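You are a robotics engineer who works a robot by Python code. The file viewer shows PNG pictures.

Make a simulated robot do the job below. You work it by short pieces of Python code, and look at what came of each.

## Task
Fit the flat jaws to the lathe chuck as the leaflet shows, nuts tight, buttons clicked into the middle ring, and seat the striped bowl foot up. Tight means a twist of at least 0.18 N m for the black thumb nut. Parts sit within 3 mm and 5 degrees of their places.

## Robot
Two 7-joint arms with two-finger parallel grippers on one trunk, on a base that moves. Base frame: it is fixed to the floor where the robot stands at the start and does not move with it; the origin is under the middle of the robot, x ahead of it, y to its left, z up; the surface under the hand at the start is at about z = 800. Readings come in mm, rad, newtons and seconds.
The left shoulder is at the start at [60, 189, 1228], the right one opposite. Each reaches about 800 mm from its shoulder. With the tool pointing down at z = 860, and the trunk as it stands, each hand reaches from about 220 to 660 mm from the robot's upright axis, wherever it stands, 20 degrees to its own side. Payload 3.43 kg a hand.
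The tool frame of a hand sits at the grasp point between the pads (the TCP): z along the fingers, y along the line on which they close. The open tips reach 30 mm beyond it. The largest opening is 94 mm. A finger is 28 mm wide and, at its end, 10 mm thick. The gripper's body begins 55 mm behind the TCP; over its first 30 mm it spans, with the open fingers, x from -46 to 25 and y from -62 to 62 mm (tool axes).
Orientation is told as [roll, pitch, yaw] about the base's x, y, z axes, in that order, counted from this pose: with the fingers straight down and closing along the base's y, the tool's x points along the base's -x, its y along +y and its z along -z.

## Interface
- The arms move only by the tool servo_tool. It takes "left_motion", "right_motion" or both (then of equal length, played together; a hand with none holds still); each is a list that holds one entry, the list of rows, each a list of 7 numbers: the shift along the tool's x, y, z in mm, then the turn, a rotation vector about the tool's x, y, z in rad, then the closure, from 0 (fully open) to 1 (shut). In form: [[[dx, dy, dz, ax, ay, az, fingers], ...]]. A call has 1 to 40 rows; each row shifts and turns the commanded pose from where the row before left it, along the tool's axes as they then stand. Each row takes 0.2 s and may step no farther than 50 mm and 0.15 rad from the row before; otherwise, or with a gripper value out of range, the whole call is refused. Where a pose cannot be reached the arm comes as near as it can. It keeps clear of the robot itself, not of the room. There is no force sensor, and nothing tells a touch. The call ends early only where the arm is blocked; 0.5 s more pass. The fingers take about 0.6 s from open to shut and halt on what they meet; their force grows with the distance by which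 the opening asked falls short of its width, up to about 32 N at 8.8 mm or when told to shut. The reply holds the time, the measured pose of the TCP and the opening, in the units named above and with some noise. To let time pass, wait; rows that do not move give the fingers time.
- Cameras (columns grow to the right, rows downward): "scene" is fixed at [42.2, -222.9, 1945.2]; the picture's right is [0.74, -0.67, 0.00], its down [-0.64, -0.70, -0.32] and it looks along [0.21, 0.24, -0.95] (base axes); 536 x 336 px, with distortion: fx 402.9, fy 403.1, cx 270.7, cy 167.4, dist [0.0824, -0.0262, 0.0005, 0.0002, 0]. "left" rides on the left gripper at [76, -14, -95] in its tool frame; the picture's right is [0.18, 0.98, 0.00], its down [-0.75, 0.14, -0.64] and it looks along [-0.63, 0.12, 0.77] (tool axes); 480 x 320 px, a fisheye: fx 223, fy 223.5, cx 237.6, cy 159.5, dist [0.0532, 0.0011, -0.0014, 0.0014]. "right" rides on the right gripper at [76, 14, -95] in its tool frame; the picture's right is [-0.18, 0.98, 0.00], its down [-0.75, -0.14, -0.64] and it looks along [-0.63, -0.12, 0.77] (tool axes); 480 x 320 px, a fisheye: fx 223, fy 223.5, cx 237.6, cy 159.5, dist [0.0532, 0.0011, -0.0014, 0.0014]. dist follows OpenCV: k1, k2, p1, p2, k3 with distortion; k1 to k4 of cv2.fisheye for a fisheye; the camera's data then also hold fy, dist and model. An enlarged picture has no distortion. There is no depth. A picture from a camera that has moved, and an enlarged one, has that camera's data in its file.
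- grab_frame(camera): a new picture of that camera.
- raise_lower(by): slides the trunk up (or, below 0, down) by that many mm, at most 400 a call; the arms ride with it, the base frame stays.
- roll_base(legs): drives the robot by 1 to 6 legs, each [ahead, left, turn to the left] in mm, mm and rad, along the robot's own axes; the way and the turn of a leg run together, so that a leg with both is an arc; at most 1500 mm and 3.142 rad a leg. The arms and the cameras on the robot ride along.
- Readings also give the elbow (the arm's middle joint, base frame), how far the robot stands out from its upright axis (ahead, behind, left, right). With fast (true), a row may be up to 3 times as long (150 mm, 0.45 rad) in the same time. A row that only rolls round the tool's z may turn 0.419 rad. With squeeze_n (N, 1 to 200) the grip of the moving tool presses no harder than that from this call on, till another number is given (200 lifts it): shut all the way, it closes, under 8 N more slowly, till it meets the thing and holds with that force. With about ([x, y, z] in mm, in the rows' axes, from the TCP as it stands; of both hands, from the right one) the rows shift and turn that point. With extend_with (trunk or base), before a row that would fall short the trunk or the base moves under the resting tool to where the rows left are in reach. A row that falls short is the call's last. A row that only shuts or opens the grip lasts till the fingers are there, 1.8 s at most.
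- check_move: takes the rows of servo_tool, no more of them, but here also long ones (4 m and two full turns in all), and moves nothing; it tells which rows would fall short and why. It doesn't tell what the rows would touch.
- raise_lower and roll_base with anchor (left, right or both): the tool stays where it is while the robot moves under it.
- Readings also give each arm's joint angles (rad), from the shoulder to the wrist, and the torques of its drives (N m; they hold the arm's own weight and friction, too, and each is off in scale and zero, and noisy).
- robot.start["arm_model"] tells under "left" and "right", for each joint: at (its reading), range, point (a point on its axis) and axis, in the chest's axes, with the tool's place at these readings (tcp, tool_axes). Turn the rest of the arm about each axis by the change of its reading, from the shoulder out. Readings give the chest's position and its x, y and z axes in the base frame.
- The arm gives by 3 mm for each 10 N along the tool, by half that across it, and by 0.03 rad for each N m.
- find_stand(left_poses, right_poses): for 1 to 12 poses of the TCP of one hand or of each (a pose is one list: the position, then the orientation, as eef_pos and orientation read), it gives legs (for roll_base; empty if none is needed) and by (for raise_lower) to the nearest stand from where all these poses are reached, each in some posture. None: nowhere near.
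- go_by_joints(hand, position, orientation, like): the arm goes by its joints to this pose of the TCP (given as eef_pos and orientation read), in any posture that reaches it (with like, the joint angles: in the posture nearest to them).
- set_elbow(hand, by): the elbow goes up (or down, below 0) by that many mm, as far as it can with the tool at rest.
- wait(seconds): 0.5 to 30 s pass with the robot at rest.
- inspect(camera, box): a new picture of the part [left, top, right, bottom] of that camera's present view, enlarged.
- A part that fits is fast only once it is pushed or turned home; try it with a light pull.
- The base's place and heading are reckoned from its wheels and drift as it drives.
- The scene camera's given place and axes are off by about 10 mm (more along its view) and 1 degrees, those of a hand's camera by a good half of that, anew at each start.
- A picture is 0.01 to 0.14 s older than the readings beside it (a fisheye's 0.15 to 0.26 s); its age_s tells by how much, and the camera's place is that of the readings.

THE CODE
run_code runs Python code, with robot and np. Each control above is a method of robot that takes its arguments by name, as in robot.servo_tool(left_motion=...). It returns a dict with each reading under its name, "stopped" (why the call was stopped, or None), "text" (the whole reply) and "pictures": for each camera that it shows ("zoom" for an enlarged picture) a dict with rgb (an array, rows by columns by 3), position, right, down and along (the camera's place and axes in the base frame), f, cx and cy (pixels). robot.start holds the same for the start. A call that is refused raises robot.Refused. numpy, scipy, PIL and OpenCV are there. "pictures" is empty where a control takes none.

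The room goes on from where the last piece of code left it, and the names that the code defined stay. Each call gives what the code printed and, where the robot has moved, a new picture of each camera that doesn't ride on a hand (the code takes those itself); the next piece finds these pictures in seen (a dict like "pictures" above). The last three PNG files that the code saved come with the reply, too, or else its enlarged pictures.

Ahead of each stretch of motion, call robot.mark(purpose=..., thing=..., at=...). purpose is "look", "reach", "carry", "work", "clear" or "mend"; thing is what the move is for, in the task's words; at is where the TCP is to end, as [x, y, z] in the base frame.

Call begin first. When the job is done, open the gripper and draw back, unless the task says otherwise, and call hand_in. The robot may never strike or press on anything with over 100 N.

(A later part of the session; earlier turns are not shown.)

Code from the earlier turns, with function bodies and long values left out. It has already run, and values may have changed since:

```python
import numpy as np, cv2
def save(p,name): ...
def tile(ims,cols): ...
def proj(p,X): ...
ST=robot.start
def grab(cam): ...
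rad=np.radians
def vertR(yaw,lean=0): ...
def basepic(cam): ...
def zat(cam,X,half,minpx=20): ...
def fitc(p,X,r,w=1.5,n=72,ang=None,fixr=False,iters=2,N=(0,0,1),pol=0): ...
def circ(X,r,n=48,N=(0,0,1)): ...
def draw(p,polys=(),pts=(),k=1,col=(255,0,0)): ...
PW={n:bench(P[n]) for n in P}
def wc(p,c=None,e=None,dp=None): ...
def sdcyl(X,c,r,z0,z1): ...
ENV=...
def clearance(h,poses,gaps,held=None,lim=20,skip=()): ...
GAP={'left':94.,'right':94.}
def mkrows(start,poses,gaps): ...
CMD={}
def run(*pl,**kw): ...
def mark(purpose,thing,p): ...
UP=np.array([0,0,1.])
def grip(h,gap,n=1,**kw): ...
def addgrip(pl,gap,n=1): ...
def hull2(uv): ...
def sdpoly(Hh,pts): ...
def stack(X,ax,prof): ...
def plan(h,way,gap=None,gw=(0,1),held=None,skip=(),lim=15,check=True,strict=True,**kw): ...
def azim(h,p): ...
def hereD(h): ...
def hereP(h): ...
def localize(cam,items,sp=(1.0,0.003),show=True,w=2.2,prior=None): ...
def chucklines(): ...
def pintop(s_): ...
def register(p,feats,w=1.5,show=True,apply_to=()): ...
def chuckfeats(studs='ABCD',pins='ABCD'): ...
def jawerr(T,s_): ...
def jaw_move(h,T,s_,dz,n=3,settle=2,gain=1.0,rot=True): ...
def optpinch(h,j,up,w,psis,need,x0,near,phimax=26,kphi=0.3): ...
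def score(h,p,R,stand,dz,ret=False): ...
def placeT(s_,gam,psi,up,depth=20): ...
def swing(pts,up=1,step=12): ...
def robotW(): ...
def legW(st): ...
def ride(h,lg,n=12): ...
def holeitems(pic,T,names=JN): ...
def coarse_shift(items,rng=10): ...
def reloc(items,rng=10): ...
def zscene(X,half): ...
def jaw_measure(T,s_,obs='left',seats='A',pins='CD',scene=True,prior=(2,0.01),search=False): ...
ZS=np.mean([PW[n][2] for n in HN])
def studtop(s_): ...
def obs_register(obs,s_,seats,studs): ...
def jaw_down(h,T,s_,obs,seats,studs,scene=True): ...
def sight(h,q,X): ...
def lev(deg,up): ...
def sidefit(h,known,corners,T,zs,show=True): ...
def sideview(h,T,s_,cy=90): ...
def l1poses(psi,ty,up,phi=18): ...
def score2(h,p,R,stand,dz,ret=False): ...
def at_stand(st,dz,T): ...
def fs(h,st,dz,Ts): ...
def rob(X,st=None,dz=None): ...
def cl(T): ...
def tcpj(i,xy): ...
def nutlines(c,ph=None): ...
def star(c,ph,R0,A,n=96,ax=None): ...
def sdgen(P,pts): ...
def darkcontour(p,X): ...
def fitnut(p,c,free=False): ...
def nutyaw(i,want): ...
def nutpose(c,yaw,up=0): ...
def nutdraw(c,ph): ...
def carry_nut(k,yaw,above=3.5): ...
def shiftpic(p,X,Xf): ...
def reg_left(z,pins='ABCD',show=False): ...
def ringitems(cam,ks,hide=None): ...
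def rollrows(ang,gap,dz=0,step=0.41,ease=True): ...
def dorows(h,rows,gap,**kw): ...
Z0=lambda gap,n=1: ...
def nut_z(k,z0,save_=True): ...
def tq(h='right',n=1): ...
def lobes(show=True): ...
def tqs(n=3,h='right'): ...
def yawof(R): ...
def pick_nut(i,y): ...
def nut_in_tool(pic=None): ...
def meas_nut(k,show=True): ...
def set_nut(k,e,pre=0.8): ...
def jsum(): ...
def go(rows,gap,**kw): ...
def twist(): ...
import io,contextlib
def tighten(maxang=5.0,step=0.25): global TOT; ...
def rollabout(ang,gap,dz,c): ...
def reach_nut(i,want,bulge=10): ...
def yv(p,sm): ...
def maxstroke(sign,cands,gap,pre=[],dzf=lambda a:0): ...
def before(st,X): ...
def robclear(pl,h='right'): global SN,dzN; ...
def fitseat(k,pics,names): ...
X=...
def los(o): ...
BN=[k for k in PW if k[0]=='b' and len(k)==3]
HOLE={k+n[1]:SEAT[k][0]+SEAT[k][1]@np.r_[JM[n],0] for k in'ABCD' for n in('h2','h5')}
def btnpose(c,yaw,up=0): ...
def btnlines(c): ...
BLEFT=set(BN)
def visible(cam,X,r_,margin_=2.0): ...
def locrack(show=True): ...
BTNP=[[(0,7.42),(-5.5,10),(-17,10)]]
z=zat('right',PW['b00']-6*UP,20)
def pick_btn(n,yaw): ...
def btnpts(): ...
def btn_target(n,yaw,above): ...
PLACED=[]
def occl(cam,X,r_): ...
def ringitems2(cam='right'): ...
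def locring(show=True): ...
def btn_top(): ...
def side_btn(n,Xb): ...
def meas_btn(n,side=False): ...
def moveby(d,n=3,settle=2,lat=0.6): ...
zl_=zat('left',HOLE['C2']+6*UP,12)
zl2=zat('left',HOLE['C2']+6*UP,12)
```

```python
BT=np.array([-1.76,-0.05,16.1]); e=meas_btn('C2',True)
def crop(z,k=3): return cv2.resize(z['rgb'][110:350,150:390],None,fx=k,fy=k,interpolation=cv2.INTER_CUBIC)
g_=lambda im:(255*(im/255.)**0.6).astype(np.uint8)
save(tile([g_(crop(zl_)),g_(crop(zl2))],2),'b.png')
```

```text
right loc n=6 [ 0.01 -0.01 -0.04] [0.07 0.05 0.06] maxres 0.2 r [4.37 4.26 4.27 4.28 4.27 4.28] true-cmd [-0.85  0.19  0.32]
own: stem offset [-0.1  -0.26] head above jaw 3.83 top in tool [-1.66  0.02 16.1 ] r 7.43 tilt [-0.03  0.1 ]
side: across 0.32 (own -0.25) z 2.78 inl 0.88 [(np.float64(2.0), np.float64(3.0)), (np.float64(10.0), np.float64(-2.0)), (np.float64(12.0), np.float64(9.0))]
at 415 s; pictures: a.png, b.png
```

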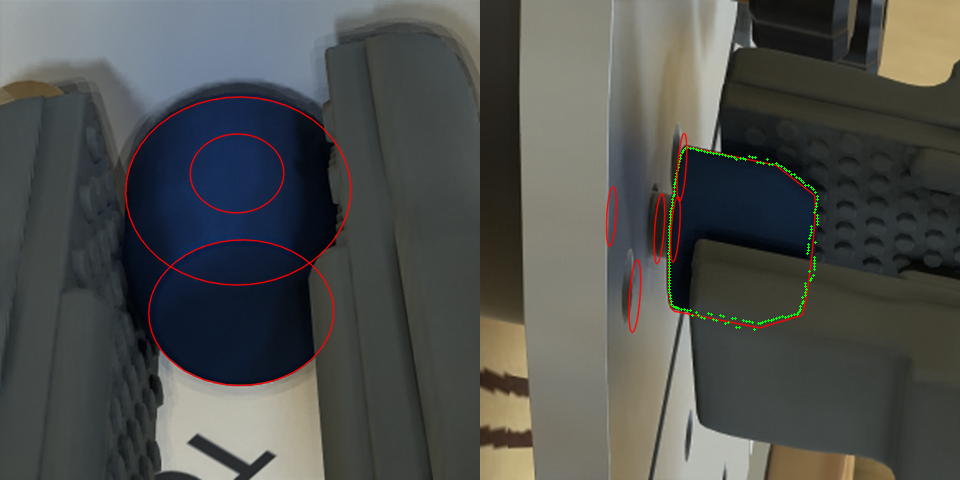

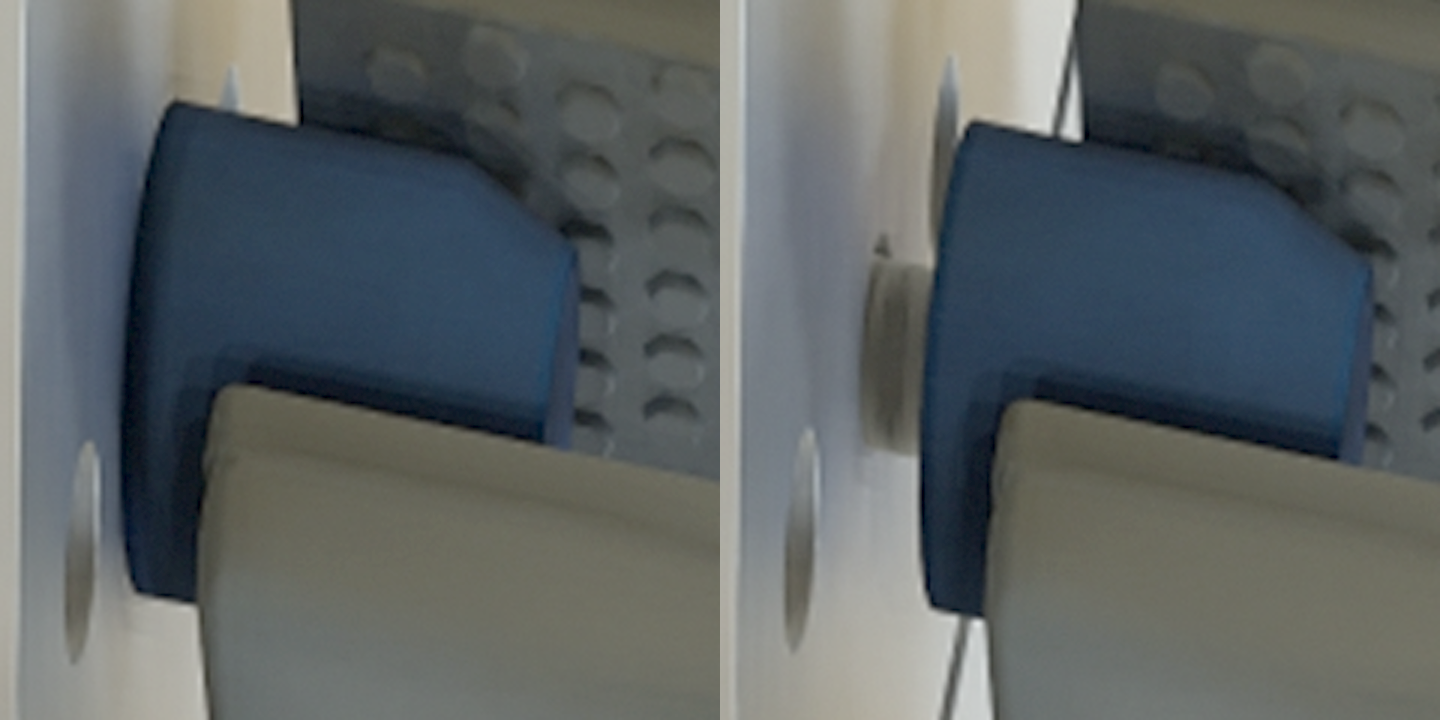

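```python
mark('mend','blue button',CMD['right'][0]-3.8*UP)
moveby([0,0,8.0],n=3); e=meas_btn('C2')
mark('work','blue button',CMD['right'][0]-e[2]*UP)
moveby([-0.7*e[0],-0.7*e[1],-(e[2]+3.8)],n=6,lat=0.17,settle=1); e=meas_btn('C2')
zl_=zat('left',HOLE['C2']+6*UP,12)
def pulltest(up=8.0,sq=6):
    p,R=CMD['right']; poses=[(p+z_*UP,R) for z_ in(3.3,3.3,3.3+(up-3.3)/2,up)]
    run(dict(h='right',rows=mkrows((p,R),poses[:1],0),end=poses[0],gap=0))
    pl=dict(h='right',rows=mkrows(poses[0],poses[1:],0),end=poses[-1],gap=0); addgrip(pl,0,2); run(pl,squeeze_n=sq)
pulltest()
zl2=zat('left',HOLE['C2']+6*UP,12); save(tile([g_(crop(zl_)),g_(crop(zl2))],2),'b.png')
def btn_height(n):
    "height of a button that stands in hole n, from its top's place along the hole's axis"
    locring(show=False); best=None; z=zat('right',HOLE[n]+14*UP,22); o=wc(z)['position']
    for h0 in(0,2.5,5):
        Xf,rr,rms,inl=fitc(z,HOLE[n]+(17.3+h0)*UP,7.45,1.6,iters=3); d=Xf-o; t=((HOLE[n]-o)[:2]@d[:2])/(d[:2]@d[:2]); X=o+t*d
        if best is None or inl-abs(rr*t-7.45)>best[0]: best=(inl-abs(rr*t-7.45),X,rr*t,inl)
    _,X,rr,inl=best; p,R=hereD('right'); print(n,'head above jaw %.2f'%(X[2]-17.3-HOLE[n][2]),'r %.2f inl %.2f'%(rr,inl),'top at tool z %.1f'%((X-p)@R[:,2]))
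    save(draw(z,[circ(X,7.45),circ(HOLE[n],10)]),'a.png'); return X[2]-17.3-HOLE[n][2]
btn_height('C2')
```

```text
t 415.7 right at [130.77 -54.33 955.57] err [-1.84  1.99  0.74] [-0.04  0.06  0.15] gap 18.1 q [-0.86  0.72  0.65  1.73  0.04  0.04 -0.48] tq [  1.24 -12.15  -6.78  -1.33   0.03   0.02   0.03] cz 1313.8
torque change [ 0.8  -0.75 -0.03 -0.46  0.05  0.02 -0.01]
right loc n=8 [ 0.01 -0.01 -0.01] [0.03 0.05 0.08] maxres 0.5 r [4.37 4.3  4.27 4.28 4.28 4.26 4.28 4.28] true-cmd [-0.88  1.12 -0.03]
own: stem offset [-0.07  0.61] head above jaw 11.49 top in tool [-1.66 -0.07 16.1 ] r 7.43 tilt [-0.08  0.01]
t 417.2 right at [130.83 -53.34 944.51] err [-1.83  3.41  4.97] [ 0.23 -0.11  0.1 ] gap 18.1 q [-0.86  0.76  0.66  1.7   0.05  0.02 -0.48] tq [ 0.04 -9.06 -4.06 -0.67  0.1   0.39 -0.01] cz 1314.0
torque change [-1.2   3.09  2.72  0.66  0.07  0.37 -0.04]
right loc n=6 [ 0.01 -0.    0.06] [-0.08  0.    0.14] maxres 0.2 r [4.37 4.27 4.28 4.27 4.27 4.28] true-cmd [-0.71  1.2   4.01]
own: stem offset [0.15 0.39] head above jaw 0.24 top in tool [-1.68  0.03 16.1 ] r 7.43 tilt [0.06 0.16]
t 417.6 right at [130.87 -53.37 944.52] err [-1.79  3.38  1.69] [ 0.18 -0.08  0.1 ] gap 18.1 q [-0.86  0.75  0.66  1.7   0.05  0.02 -0.48] tq [  0.39 -11.45  -5.57  -0.2    0.14   0.35  -0.03] cz 1313.6
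t 418.7 right at [131.31 -54.15 948.91] err [-1.35  2.6   1.37] [ 0.01 -0.03  0.07] gap 19.3 q [-0.86  0.75  0.65  1.72  0.03  0.03 -0.46] tq [  0.41 -11.48  -6.76  -1.53   0.05   0.02  -0.05] cz 1313.8
C2 head above jaw 4.87 r 7.45 inl 0.92 top at tool z 16.3
at 419 s; pictures: scene, b.png, a.png
```

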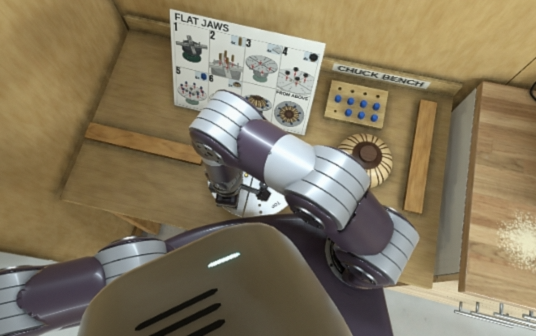

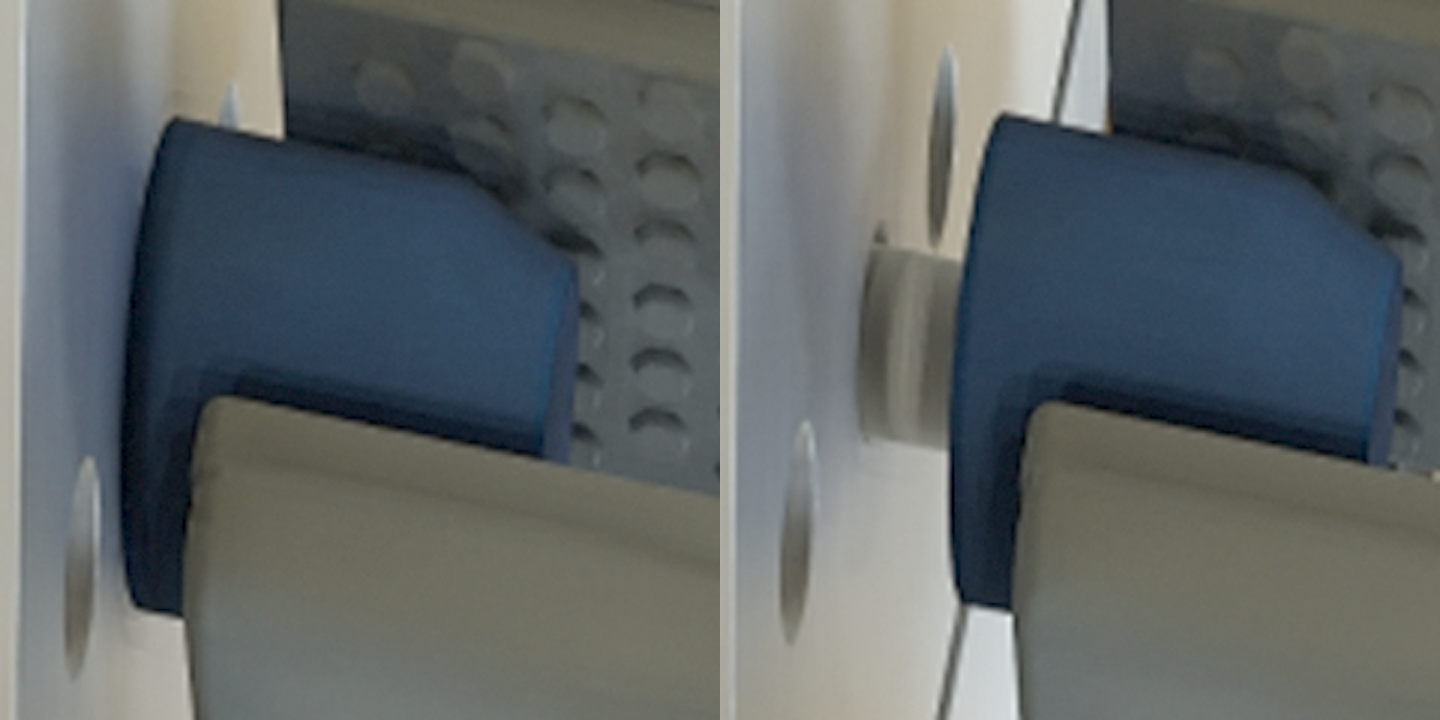

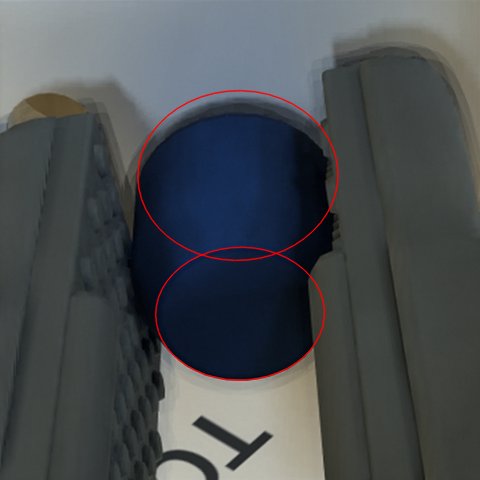

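```python
mark('mend','blue button',CMD['right'][0]-4.8*UP)
p,R=CMD['right']; poses=[(p+z_*UP,R) for z_ in(0,3.5,6.8)]; pl=dict(h='right',rows=mkrows((p,R),poses,0),end=poses[-1],gap=0); addgrip(pl,0,2); run(pl,squeeze_n=200)
BT=np.array([-1.7,-0.05,16.2]); e=meas_btn('C2')
mark('work','blue button',CMD['right'][0]-e[2]*UP)
moveby([-0.7*e[0],-0.7*e[1],-(e[2]+7.5)],n=7,lat=0.14,settle=2); btn_height('C2')
zl_=zat('left',HOLE['C2']+6*UP,12); save(g_(crop(zl_)),'b.png'); print(hereD('right')[0]-CMD['right'][0])
```

```text
t 419.8 right at [132.05 -54.94 955.3 ] err [-0.61  1.81  0.96] [-0.01 -0.09  0.15] gap 17.9 q [-0.86  0.73  0.64  1.74  0.    0.04 -0.44] tq [  0.03 -11.36  -6.96  -1.56   0.     0.02  -0.02] cz 1313.8
right loc n=8 [ 0.01 -0.    0.07] [-0.08  0.06  0.1 ] maxres 0.5 r [4.37 4.31 4.27 4.27 4.28 4.26 4.27 4.28] true-cmd [-0.02 -0.15  0.91]
own: stem offset [ 0.76 -1.04] head above jaw 11.83 top in tool [-1.77  0.07 16.2 ] r 7.44 tilt [-0.   -0.04]
t 421.7 right at [131.32 -54.34 942.9 ] err [-0.81  1.69  7.89] [-0.08 -0.08  0.09] gap 18.7 q [-0.87  0.77  0.65  1.7  -0.02  0.03 -0.41] tq [-1.29 -7.14 -4.32 -2.    0.12 -0.78  0.01] cz 1313.3
torque change [-1.32  4.22  2.64 -0.44  0.12 -0.8   0.03]
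C2 head above jaw 0.81 r 7.38 inl 0.83 top at tool z 14.7
[-0.3   0.74  7.7 ]
at 422 s; pictures: scene, a.png, b.png
```

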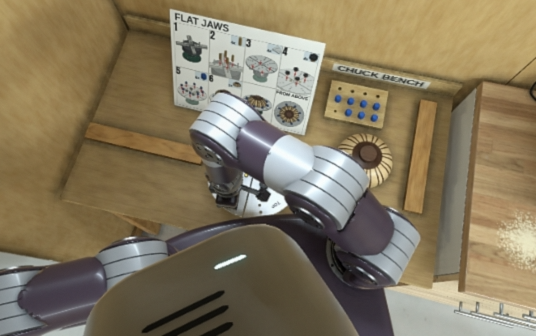

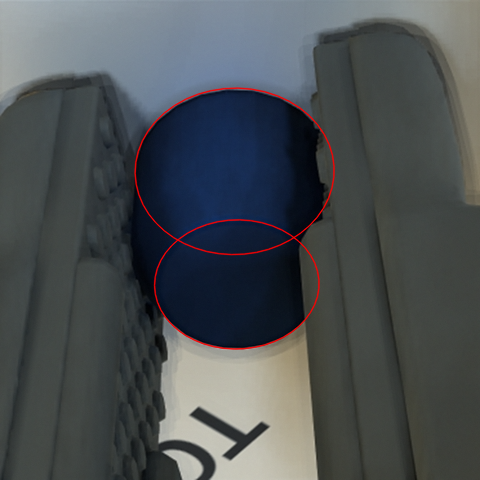

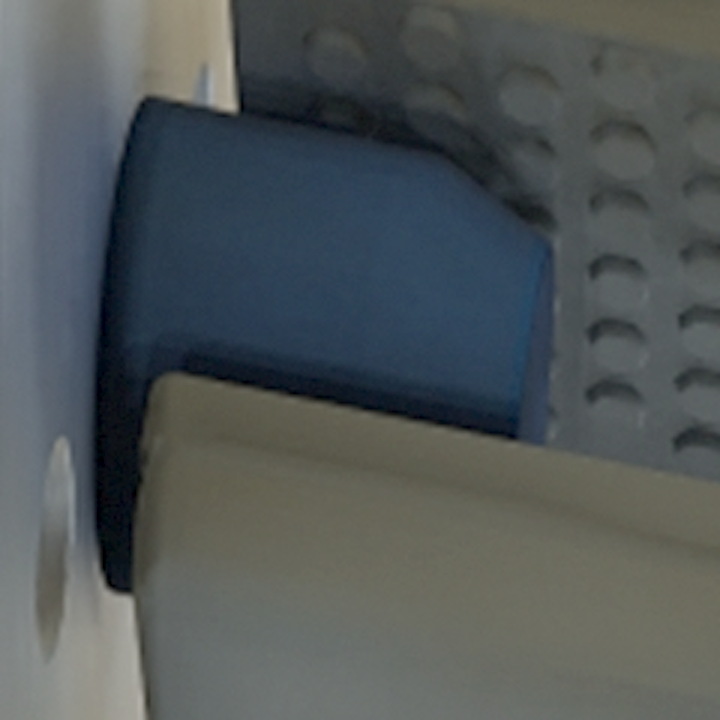

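```python
def pulltest(back,up=4.5,sq=6):
    p,R=CMD['right']; poses=[(p+z_*UP,R) for z_ in(back/2,back,back,back,back+up/3,back+2*up/3,back+up)]
    run(dict(h='right',rows=mkrows((p,R),poses[:2],0),end=poses[1],gap=0))
    pl=dict(h='right',rows=mkrows(poses[1],poses[2:],0),end=poses[-1],gap=0); addgrip(pl,0,2); run(pl,squeeze_n=sq)
pulltest(6.8); btn_height('C2')
zl2=zat('left',HOLE['C2']+6*UP,12); save(tile([g_(crop(zl_)),g_(crop(zl2))],2),'b.png'); print(hereD('right')[0]-CMD['right'][0])
```

```text
t 422.4 right at [131.36 -54.28 942.88] err [-0.77  1.75  1.07] [-0.11 -0.04  0.08] gap 18.7 q [-0.87  0.77  0.65  1.7  -0.01  0.02 -0.42] tq [ -0.72 -11.88  -6.74  -1.48   0.1   -0.18  -0.02] cz 1312.8
t 423.9 right at [131.87 -53.57 945.94] err [-0.26  2.46 -0.37] [ 0.28 -0.03 -0.  ] gap 19.2 q [-0.86  0.73  0.69  1.68  0.08  0.03 -0.52] tq [  0.56 -11.45  -6.83  -1.61  -0.04  -0.05  -0.03] cz 1313.9
C2 head above jaw 4.67 r 7.44 inl 0.90 top at tool z 14.8
[0.1  0.33 0.41]
at 424 s; pictures: scene, a.png, b.png
```

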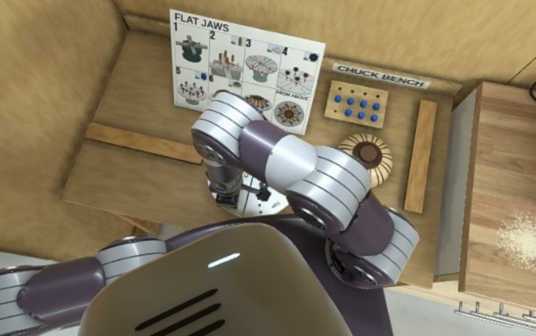

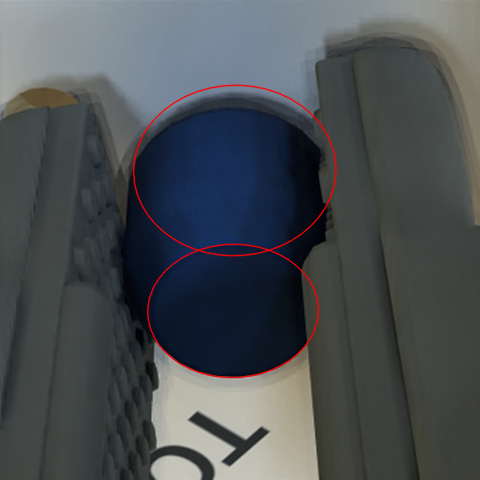

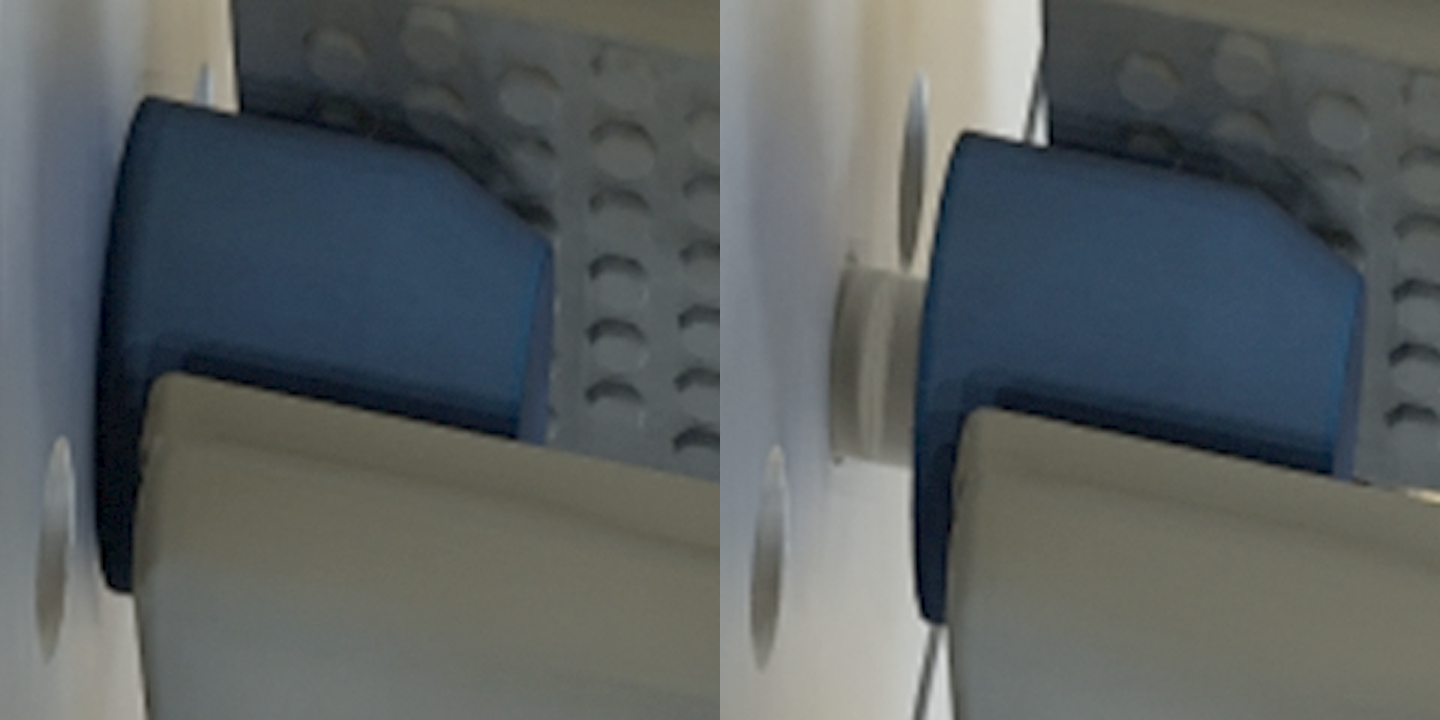

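```python
mark('mend','blue button',CMD['right'][0]-4.7*UP)
p,R=CMD['right']; poses=[(p+z_*UP,R) for z_ in(0,5,12,18,20)]; pl=dict(h='right',rows=mkrows((p,R),poses,0),end=poses[-1],gap=0); addgrip(pl,0,2); run(pl,squeeze_n=200)
BT=np.array([-1.7,-0.05,14.9]); e=meas_btn('C2',True)
moveby([-0.7*e[0],-0.7*e[1],11.5-e[2]]); e=meas_btn('C2')
mark('work','blue button',CMD['right'][0]-e[2]*UP)
LOG=[]
def logstep(d,n=1,lat=1):
    with contextlib.redirect_stdout(io.StringIO()): moveby(d,n=n,settle=2,lat=lat); ee=meas_btn('C2')
    LOG.append(np.r_[CMD['right'][0][2],ee[2],(hereD('right')[0]-CMD['right'][0])[2],np.array(ST['right_joint torques'])[[0,1,2,3,5]]]); print(LOG[-1])
logstep([-0.8*e[0],-0.8*e[1],4-e[2]],n=4,lat=0.25)
for i in range(5): logstep([0,0,-1.0])
```

```text
t 425.3 right at [129.83 -54.45 967.73] err [-2.3   1.58  1.43] [ 0.27 -0.02  0.15] gap 18.7 q [-0.87  0.67  0.67  1.75  0.04  0.05 -0.47] tq [  0.62 -11.29  -6.59  -1.7    0.11   0.    -0.01] cz 1313.9
right loc n=10 [ 0.   -0.    0.01] [-0.03  0.    0.07] maxres 0.6 r [4.37 4.27 4.3  4.31 4.27 4.27 4.28 4.27 4.28 4.28] true-cmd [-1.54 -0.27  0.46]
own: stem offset [-1.16 -0.43] head above jaw 24.66 top in tool [-1.54 -0.04 14.9 ] r 7.45 tilt [-0.    0.25]
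side: across -1.36 (own -1.18) z 24.95 inl 0.90 [(np.float64(-5.0), np.float64(3.0)), (np.float64(-5.0), np.float64(6.0)), (np.float64(-4.0), np.float64(4.0))]
t 426.4 right at [130.16 -53.85 952.65] err [-2.78  1.88 -0.5 ] [ 0.22 -0.02  0.08] gap 18.7 q [-0.86  0.72  0.67  1.71  0.04  0.03 -0.48] tq [  0.99 -12.03  -7.01  -1.31   0.08   0.04  -0.02] cz 1313.9
torque change [ 0.37 -0.74 -0.42  0.39 -0.03  0.04 -0.01]
right loc n=8 [ 0.01 -0.01  0.01] [ 0.   -0.    0.15] maxres 0.5 r [4.37 4.31 4.26 4.28 4.28 4.26 4.27 4.28] true-cmd [-0.85  0.08  0.54]
own: stem offset [0.34 0.18] head above jaw 11.58 top in tool [-1.53 -0.03 14.9 ] r 7.45 tilt [0.02 0.22]
[945.56   4.95   1.49   0.97 -12.22  -7.03  -1.44  -0.12]
[944.56   3.26   0.8    0.45 -12.38  -7.21  -1.69  -0.05]
[943.56   1.71   0.25   0.45 -12.35  -6.94  -1.25  -0.03]
[942.56   1.4    0.94   0.34 -11.97  -6.31  -1.35   0.  ]
[941.56   0.18   0.72   1.22 -11.57  -6.38  -1.44   0.06]
[940.56   0.23   1.77   1.64 -10.34  -6.57  -1.37  -0.41]
at 431 s; pictures: scene, a.png
```

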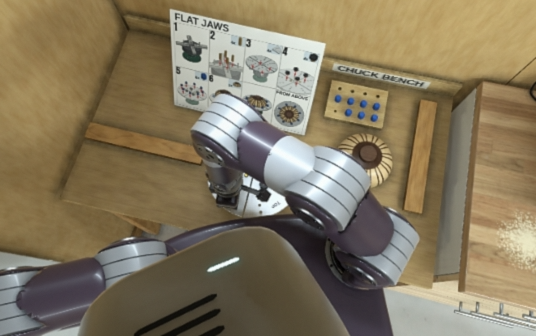

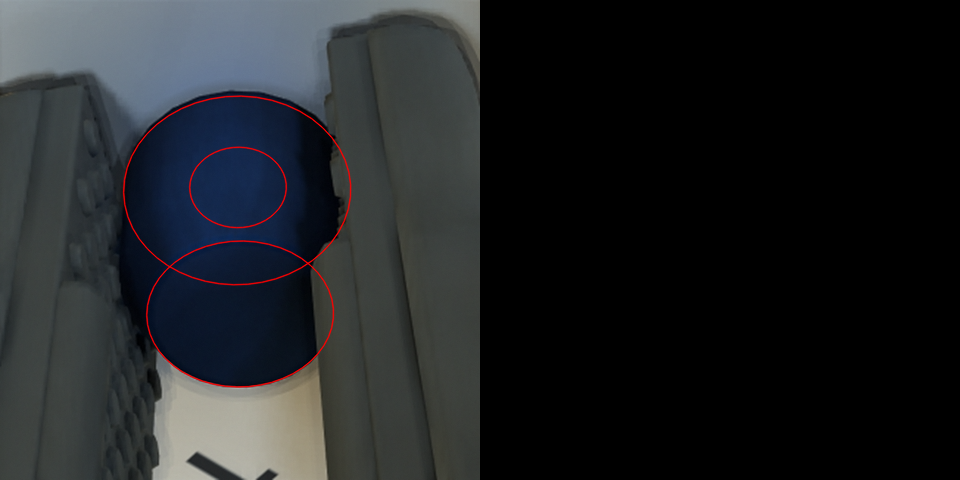

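```python
moveby([0,0,-2.0],n=1,settle=1)
pulltest(3.2,up=4.0,sq=1.5); btn_height('C2')
zl2=zat('left',HOLE['C2']+6*UP,12); save(g_(crop(zl2)),'b.png'); print(hereD('right')[0]-CMD['right'][0])
```

```text
t 431.8 right at [130.77 -53.04 943.49] err [-1.9   2.83  4.93] [ 0.27 -0.15  0.07] gap 18.7 q [-0.86  0.75  0.68  1.68  0.05  0.02 -0.49] tq [ 0.49 -8.5  -4.55 -1.13 -0.03 -0.24  0.09] cz 1314.0
torque change [-1.15  1.84  2.02  0.24  0.09  0.17  0.09]
t 432.4 right at [130.81 -52.96 943.52] err [-1.85  2.91  1.76] [ 0.17 -0.1   0.11] gap 18.7 q [-0.86  0.74  0.69  1.68  0.06  0.03 -0.5 ] tq [  1.44 -12.55  -7.32  -1.76   0.05  -0.12  -0.01] cz 1313.6
t 433.9 right at [130.29 -54.03 944.78] err [-2.38  1.84 -0.99] [-0.12 -0.04  0.29] gap 19.7 q [-0.86  0.75  0.67  1.69  0.01  0.03 -0.45] tq [  0.44 -13.42  -7.53  -1.54   0.    -0.05   0.09] cz 1313.5
C2 head above jaw 0.72 r 7.42 inl 0.89 top at tool z 16.1
[-0.72  0.6  -1.68]
at 434 s; pictures: scene, a.png, b.png
```

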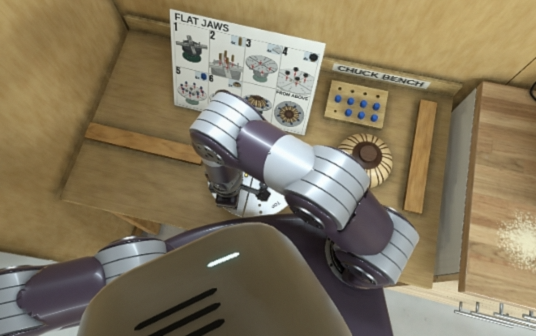

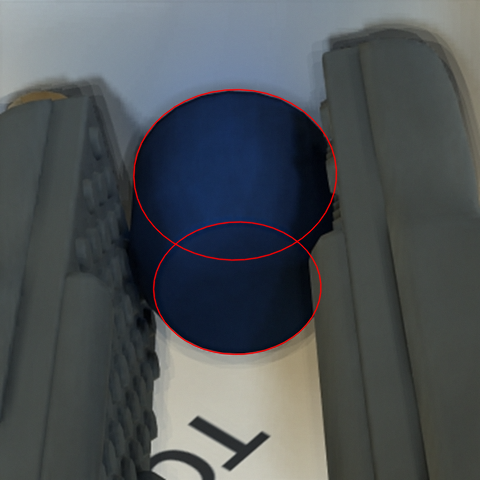

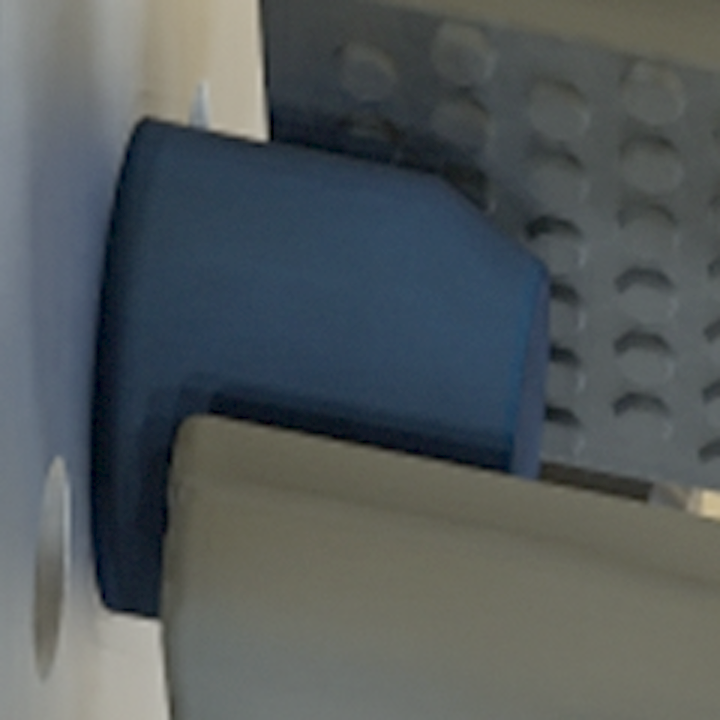

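```python
def placed(n):
    PLACED.append(n); ENV['btn'+n]=(lambda c:(lambda X:sdcyl(X,c,10.1,ZS+10,ZS+27.5)))(HOLE[n].copy())
def reach_btn(b,first=None):
    p0,R0_=CMD['right']; y0=yawof(R0_); yb=4 if b[2]=='0' else np.degrees(azim('right',PW[b])); Th=btnpose(PW[b],yb,17)
    mark('clear','blue button',p0+25*UP); grip('right',29,1,squeeze_n=200)
    mid=np.r_[np.array([345,-235]) if p0[0]<300 else [375,-235],972]
    way=[(p0+16*UP,R0_,8,110),(p0+28*UP+np.r_[(mid-p0)[:2]*0.08,0],R0_,20,170),(mid,vertR(rad(y0*0.45+yb*0.55)),100),(Th[0]+[-6,0,38],Th[1],32),(*Th,0,100)]
    pl=plan('right',way,gap=30,lim=12,w=0.7,v=260); rc=robclear(pl); assert min(rc)>8,rc
    cl_=clearance('right',pl['poses'][2:],30,lim=5); assert not cl_,cl_
    mark('reach','blue button',btnpose(PW[b],yb)[0]); addgrip(pl,30,3); run(pl); return yb
placed('C2')
yb=reach_btn('b10')
ob=locrack()
X=np.r_[PW['b00'][:2],820.3]; z=zat('right',X,12); print(fitc(z,X,4.3,1.5,iters=3),X)
save(tile([draw(z,[circ(X,4.3)]),grab('right')['rgb'],zat('left',HOLE['C2']+6*UP,14)['rgb']],3),'a.png')
```

```text
t 434.5 right at [130.61 -53.17 945.31] err [-2.06  2.7  -0.45] [ 0.23 -0.11  0.23] gap 28.5 q [-0.86  0.73  0.69  1.69  0.05  0.03 -0.49] tq [  0.51 -11.32  -7.2   -1.5   -0.03   0.05   0.04] cz 1313.5
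right 17 rows; clearance {('finger', 'btnC2'): (4.1, 0), ('finger', 'nutC'): (10.0, 1), ('body', 'leaflet'): (0.8, 12), ('finger', 'b10'): (6.1, 16), ('finger', 'b11'): (8.1, 16)}
Traceback (most recent call last):
  File "code223", line 13, in <module>
    yb=reach_btn('b10')
  File "code223", line 10, in reach_btn
    cl_=clearance('right',pl['poses'][2:],30,lim=5); assert not cl_,cl_
                                                            ^^^^^^^
AssertionError: {('body', 'leaflet'): (0.8, 10)}
at 435 s; pictures: scene
```

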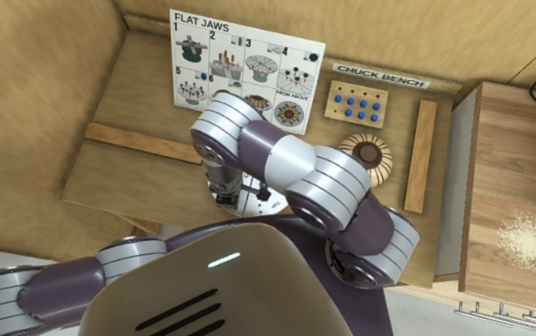

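```python
def reach_btn(b):
    p0,R0_=CMD['right']; y0=yawof(R0_); yb=2 if b[2]=='0' else np.degrees(azim('right',PW[b])); Th=btnpose(PW[b],yb,17)
    mid=np.array([365,min(-275,PW[b][1]+45),968.])
    way=[(p0+16*UP,R0_,8,110),(p0+30*UP+np.r_[(mid-p0)[:2]*0.08,0],R0_,20,170),(mid,vertR(rad(y0*0.25+yb*0.75)),90),(Th[0]+[-8,-6*(b[2]=='0'),38],Th[1],32),(*Th,0,100)]
    pl=plan('right',way,gap=30,lim=16,w=0.7,v=260); rc=robclear(pl); assert min(rc)>8,rc
    cl_=clearance('right',pl['poses'][2:],30,lim=12); assert all(v[0]>(5 if k[1][0]=='b' else 12) for k,v in cl_.items()),cl_
    if GAP['right']<25: mark('clear','blue button',p0+25*UP); grip('right',29,1,squeeze_n=200)
    mark('reach','blue button',btnpose(PW[b],yb)[0]); addgrip(pl,30,3); run(pl); return yb
yb=reach_btn('b10')
ob=locrack()
X=np.r_[PW['b00'][:2],820.3]; z=zat('right',X,12); print(fitc(z,X,4.3,1.5,iters=3),X)
save(tile([draw(z,[circ(X,4.3)]),grab('right')['rgb'],zat('left',HOLE['C2']+6*UP,14)['rgb']],3),'a.png')
```

```text
right 17 rows; clearance {('finger', 'jawC'): (15.4, 0), ('finger', 'nutC'): (11.1, 1), ('finger', 'btnC2'): (4.1, 0), ('finger', 'nutB'): (12.4, 4), ('finger', 'nutA'): (12.4, 4), ('body', 'leaflet'): (15.7, 12), ('finger', 'b10'): (6.1, 16), ('finger', 'b11'): (8.2, 16)}
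Traceback (most recent call last):
  File "code224", line 10, in <module>
    yb=reach_btn('b10')
  File "code224", line 9, in reach_btn
    mark('reach','blue button',btnpose(PW[b],yb)[0]); addgrip(pl,30,3); run(pl); return yb
                                                                        ~~~^^^^
  File "code23", line 96, in run
    r=upd(robot.servo_tool(**{h+'_motion':[v[i:i+40]] for h,v in RR.items()},**kw))
          ~~~~~~~~~~~~~~~~^^^^^^^^^^^^^^^^^^^^^^^^^^^^^^^^^^^^^^^^^^^^^^^^^^^^^^^^
Refused: row 13 steps farther than a row can; nothing moved
at 435 s; pictures: scene
```

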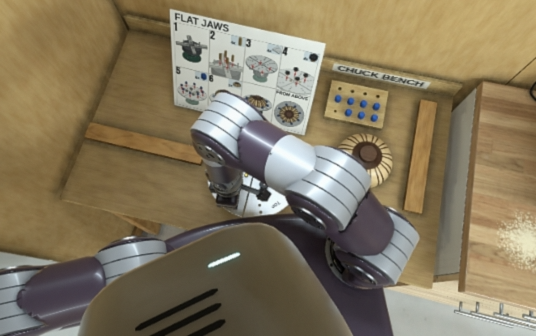

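```python
def reach_btn(b):
    p0,R0_=CMD['right']; y0=yawof(R0_); yb=2 if b[2]=='0' else np.degrees(azim('right',PW[b])); Th=btnpose(PW[b],yb,17)
    mid=np.array([365,min(-277,PW[b][1]+45),972.])
    way=[(p0+16*UP,R0_,8,110),(p0+32*UP+np.r_[(mid-p0)[:2]*0.08,0],R0_,20,170),(mid,vertR(rad(y0*0.25+yb*0.75)),90),(Th[0]+[-8,-6*(b[2]=='0'),38],Th[1],32),(*Th,0,100)]
    pl=plan('right',way,gap=30,lim=12,w=0.7,v=240); rc=robclear(pl); assert min(rc)>8,rc
    cl_=clearance('right',pl['poses'][2:],30,lim=12); assert all(v[0]>(5 if k[1][0]=='b' else 9) for k,v in cl_.items()),cl_
    if GAP['right']<25: mark('clear','blue button',p0+25*UP); grip('right',29,1,squeeze_n=200)
    mark('reach','blue button',btnpose(PW[b],yb)[0]); addgrip(pl,30,3); run(pl); return yb
yb=reach_btn('b10')
ob=locrack()
X=np.r_[PW['b00'][:2],820.3]; z=zat('right',X,12); print(fitc(z,X,4.3,1.5,iters=3),X)
save(tile([draw(z,[circ(X,4.3)]),grab('right')['rgb'],zat('left',HOLE['C2']+6*UP,14)['rgb']],3),'a.png')
```

```text
right 18 rows; clearance {('finger', 'btnC2'): (4.1, 0), ('finger', 'nutC'): (11.5, 1), ('finger', 'b10'): (6.1, 17), ('finger', 'b11'): (8.2, 17)}
t 438.8 right at [ 533.49 -277.93  869.02] err [ 1.28  1.74 -2.41] [0.28 0.08 0.07] gap 30.1 q [0.22 1.56 0.1  0.78 0.01 0.7  0.1 ] tq [  0.5  -17.39  -9.38  -4.37   0.04  -0.05  -0.03] cz 1307.0
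right loc n=6 [-0.44 -0.49 -0.77] [-0.07  0.1   0.2 ] maxres 4.0 r [7.47 7.48 7.48 7.47 7.48 7.49] true-cmd [ 0.06  0.81 -2.1 ]
(array([ 491.98, -279.84,  820.3 ]), np.float64(4.571775324959133), np.float64(0.022298507531315164), np.float64(1.0)) [ 492.32 -280.01  820.3 ]
at 439 s; pictures: scene, a.png
```

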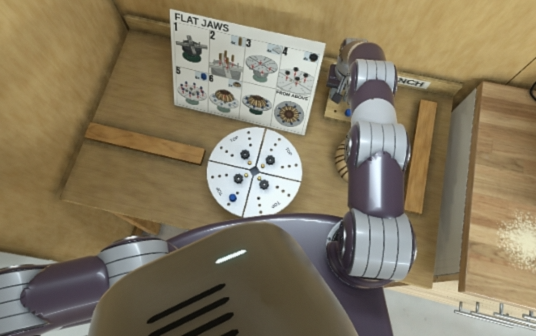

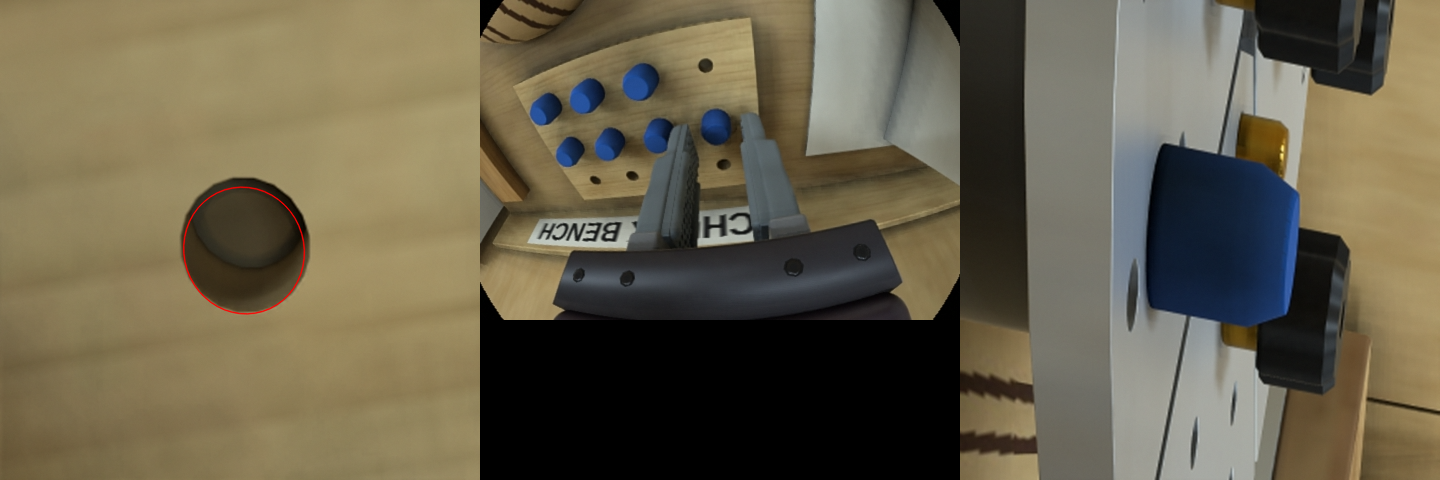

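```python
RH={'b00':np.array([491.98,-279.84,820.3])}
def locrack(show=True,learn=True):
    items=[];names=[]
    for n in BN:
        if n in BLEFT: X,r_=PW[n],7.46
        else: X,r_=RH.get(n,np.r_[PW[n][:2],820.3]),4.57
        if visible('right',X,r_) and not any(sdpoly(hull2(proj(wc(basepic('right')),stack(PW[m],UP,BTNP[0]))),proj(wc(basepic('right')),circ(X,r_+1,8))).min()<0 for m in BLEFT|HELD if m!=n):
            items.append((zat('right',X,13),X,r_)); names.append(n)
    ob=localize('right',items,sp=(1.5,0.0015),w=2.6,show=show)
    if learn and len(ob)>=4:
        for (z,X,r_),n in zip(items,names):
            Xf,rr,rms,inl=fitc(z,X,r_,1.0,iters=2)
            if inl>0.8 and np.linalg.norm(Xf-X)<1.2:
                if n in BLEFT: PW[n]=(X+Xf)/2
                else: RH[n]=(X+Xf)/2 if n in RH else Xf
    return ob
HELD=set()
def take_btn(b,yb):
    global BT
    pick_btn(b,yb); BLEFT.discard(b); HELD.add(b); RH_skip=b
    keep=list(BN); BN.remove(b); locrack(learn=False); BN[:]=keep; HELD.clear()
    p,R=hereD('right'); z2=zat('right',PW[b]-6*UP,20); Xf,rr,rms,inl=fitc(z2,PW[b],7.45,1.8,iters=3); o=wc(z2)['position']
    t1=R.T@(Xf-p); t2=R.T@(o+(Xf-o)*7.45/rr-p); BT=0.6*t1+0.4*t2; print('top in tool',t1,t2,'inl %.2f'%inl); ENV.pop(b,None)
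HYAW={'C2':95,'B5':95,'B2':80,'C5':68,'D2':56,'D5':46,'A2':38,'A5':40}
def carry_btn(n):
    p0,R0_=CMD['right']; y0=yawof(R0_); Tt=btn_target(n,HYAW[n],13.5); y1=HYAW[n]
    mid=np.array([350,min(-265,p0[1]+60),982.]) if n not in('A5','B2') else np.array([380,min(-275,p0[1]+50),970.])
    way=[(p0+14*UP,R0_,6,70),(p0+[-10,-3,55],R0_,35,180),(mid,vertR(rad(y0*0.7+y1*0.3)),90),(Tt[0]+28*UP,vertR(rad(y1-1)),24),(*Tt,0,80)]
    pl=plan('right',way,held=btnpts(),lim=12,w=0.7,v=240,skip=('rack',)); rc=robclear(pl); assert min(rc)>8,rc
    cl_=clearance('right',pl['poses'][2:-1],20,held=btnpts(),lim=12,skip=('rack',)); assert all(v[0]>5 for k,v in cl_.items()),cl_
    mark('carry','blue button',btn_target(n,y1,0)[0]); addgrip(pl,0,3); run(pl)
locrack(); take_btn('b10',yb); carry_btn('C5'); e=meas_btn('C5')
```

```text
right loc n=7 [-0.43 -0.49 -0.77] [-0.07  0.11  0.21] maxres 3.8 r [7.47 7.48 7.47 4.57 7.48 7.47 7.48] true-cmd [ 0.06  0.81 -2.1 ]
t 440.3 right at [ 532.12 -277.2   854.94] err [-0.08  2.41  0.5 ] [ 0.24  0.21 -0.04] gap 18.2 q [0.22 1.62 0.09 0.73 0.01 0.71 0.1 ] tq [  0.37 -16.    -8.43  -3.86   0.15   0.04  -0.04] cz 1307.0
right loc n=6 [-0.05 -0.86  1.77] [-0.03  0.05  0.29] maxres 2.0 r [7.48 7.47 4.57 7.48 7.47 7.48] true-cmd [-0.58  0.66  2.04]
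top in tool [-1.03  0.16 19.04] [-0.75  0.21 18.67] inl 0.85
right 16 rows; clearance {('finger', 'b11'): (11.4, 0), ('held', 'nutA'): (9.1, 9), ('held', 'jawC'): (4.2, 15)}
t 444.2 right at [181.52  -1.85 962.39] err [-2.01  1.72  2.79] [ 0.17 -0.12  0.06] gap 18.2 q [-0.79  0.82  0.49  1.58  0.    0.24 -0.05] tq [  0.83 -13.61  -7.92  -2.34  -0.03   0.09   0.04] cz 1307.2
right loc n=9 [ 0.   -0.02  0.01] [0.05 0.01 0.11] maxres 0.8 r [4.29 4.29 4.37 4.32 4.29 4.3  4.3  4.28 4.29] true-cmd [-1.2  -0.72  2.47]
own: stem offset [-1.05 -0.69] head above jaw 15.97 top in tool [-0.8   0.08 18.89] r 7.46 tilt [0.14 0.22]
at 444 s; pictures: scene, a.png
```

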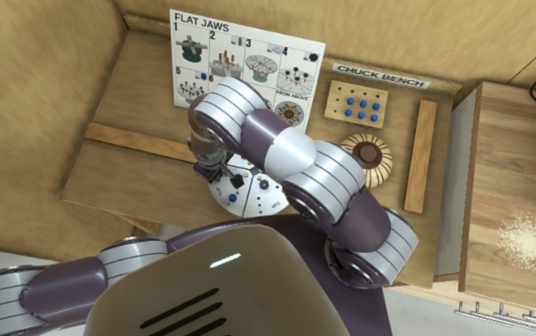

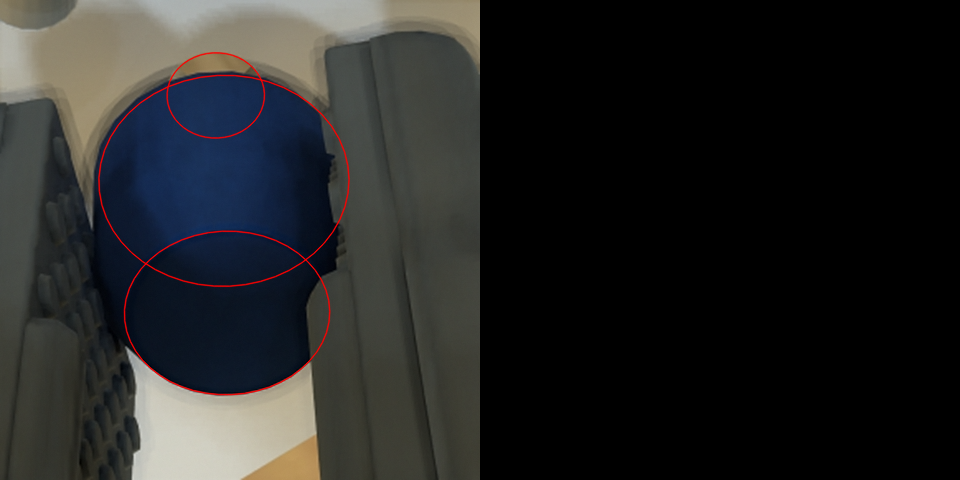

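```python
def insert_btn(n,e):
    for i in range(3):
        if np.hypot(*e[:2])<0.65 and e[2]<14: break
        moveby([-0.7*e[0],-0.7*e[1],min(0,11.6-e[2])],n=2); e=meas_btn(n)
    assert np.hypot(*e[:2])<0.9
    mark('work','blue button',CMD['right'][0]-e[2]*UP)
    lag0=(hereP('right')[0]-CMD['right'][0])[2]
    dt=moveby([-0.8*e[0],-0.8*e[1],5.0-e[2]],n=3,lat=0.33,settle=0)
    lag=(hereP('right')[0]-CMD['right'][0])[2]-lag0; assert lag<3 and dt[1]<2.2,('stem not in',lag,dt)
    moveby([0,0,-5.0-3.3],n=3,settle=2); e=meas_btn(n); lagp=(hereD('right')[0]-CMD['right'][0])[2]; zp=hereD('right')[0][2]
    assert e[2]<0.8,'not down'
    t0=btn_top()[1]
    pulltest(3.0,up=4.0,sq=1.2); h=btn_height(n); print('hand rose %.1f, lag %.1f'%(hereD('right')[0][2]-zp,(hereD('right')[0]-CMD['right'][0])[2]))
    return h
h=insert_btn('C5',e)
```

```text
t 445.1 right at [182.36  -2.35 958.01] err [-1.9   0.73  2.79] [ 0.18 -0.17  0.07] gap 18.2 q [-0.78  0.84  0.49  1.56  0.    0.24 -0.05] tq [  0.56 -13.76  -8.06  -2.27   0.01  -0.01   0.02] cz 1307.2
torque change [-0.27 -0.15 -0.14  0.07  0.04 -0.1  -0.02]
right loc n=9 [0.01 0.   0.04] [-0.07  0.04  0.07] maxres 0.6 r [4.3  4.3  4.37 4.33 4.29 4.29 4.3  4.28 4.29] true-cmd [-0.31 -0.81  1.76]
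own: stem offset [ 0.52 -0.34] head above jaw 10.89 top in tool [-0.81  0.11 18.89] r 7.45 tilt [0.1  0.15]
t 446.1 right at [182.91  -1.55 951.35] err [-0.93  1.27  2.01] [ 0.21 -0.08  0.06] gap 18.2 q [-0.78  0.86  0.5   1.55  0.01  0.23 -0.05] tq [  0.61 -13.38  -8.15  -2.69  -0.04   0.06   0.09] cz 1307.2
torque change [ 0.05  0.38 -0.09 -0.42 -0.05  0.07  0.07]
t 447.2 right at [182.78  -1.05 945.67] err [-1.06  1.76  4.63] [ 0.16 -0.22  0.08] gap 18.1 q [-0.78  0.87  0.5   1.54 -0.    0.23 -0.04] tq [ -0.71 -11.01  -5.38  -1.44   0.18   0.05   0.01] cz 1307.3
torque change [-1.32  2.37  2.77  1.25  0.22 -0.01 -0.08]
right loc n=6 [ 0.01 -0.02  0.01] [0.05 0.04 0.12] maxres 0.2 r [4.38 4.28 4.29 4.3  4.27 4.29] true-cmd [-0.32 -0.44  5.16]
own: stem offset [0.38 0.51] head above jaw 0.10 top in tool [-1.02 -0.01 18.89] r 7.46 tilt [0.21 0.23]
t 447.8 right at [182.79  -1.04 945.69] err [-1.05  1.78  1.65] [ 0.12 -0.2   0.09] gap 18.1 q [-0.78  0.87  0.5   1.54 -0.    0.23 -0.04] tq [ -0.16 -13.22  -6.95  -1.71   0.26   0.14  -0.02] cz 1307.1
t 449.4 right at [182.86  -2.26 948.89] err [-0.98  0.56  0.85] [-0.12 -0.02  0.13] gap 19.5 q [-0.79  0.87  0.49  1.54 -0.01  0.24 -0.04] tq [ -0.69 -14.37  -8.82  -2.96   0.27   0.    -0.07] cz 1308.9
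C5 head above jaw 0.86 r 7.40 inl 0.88 top at tool z 19.9
hand rose 1.7, lag -0.1
at 449 s; pictures: scene, a.png
```

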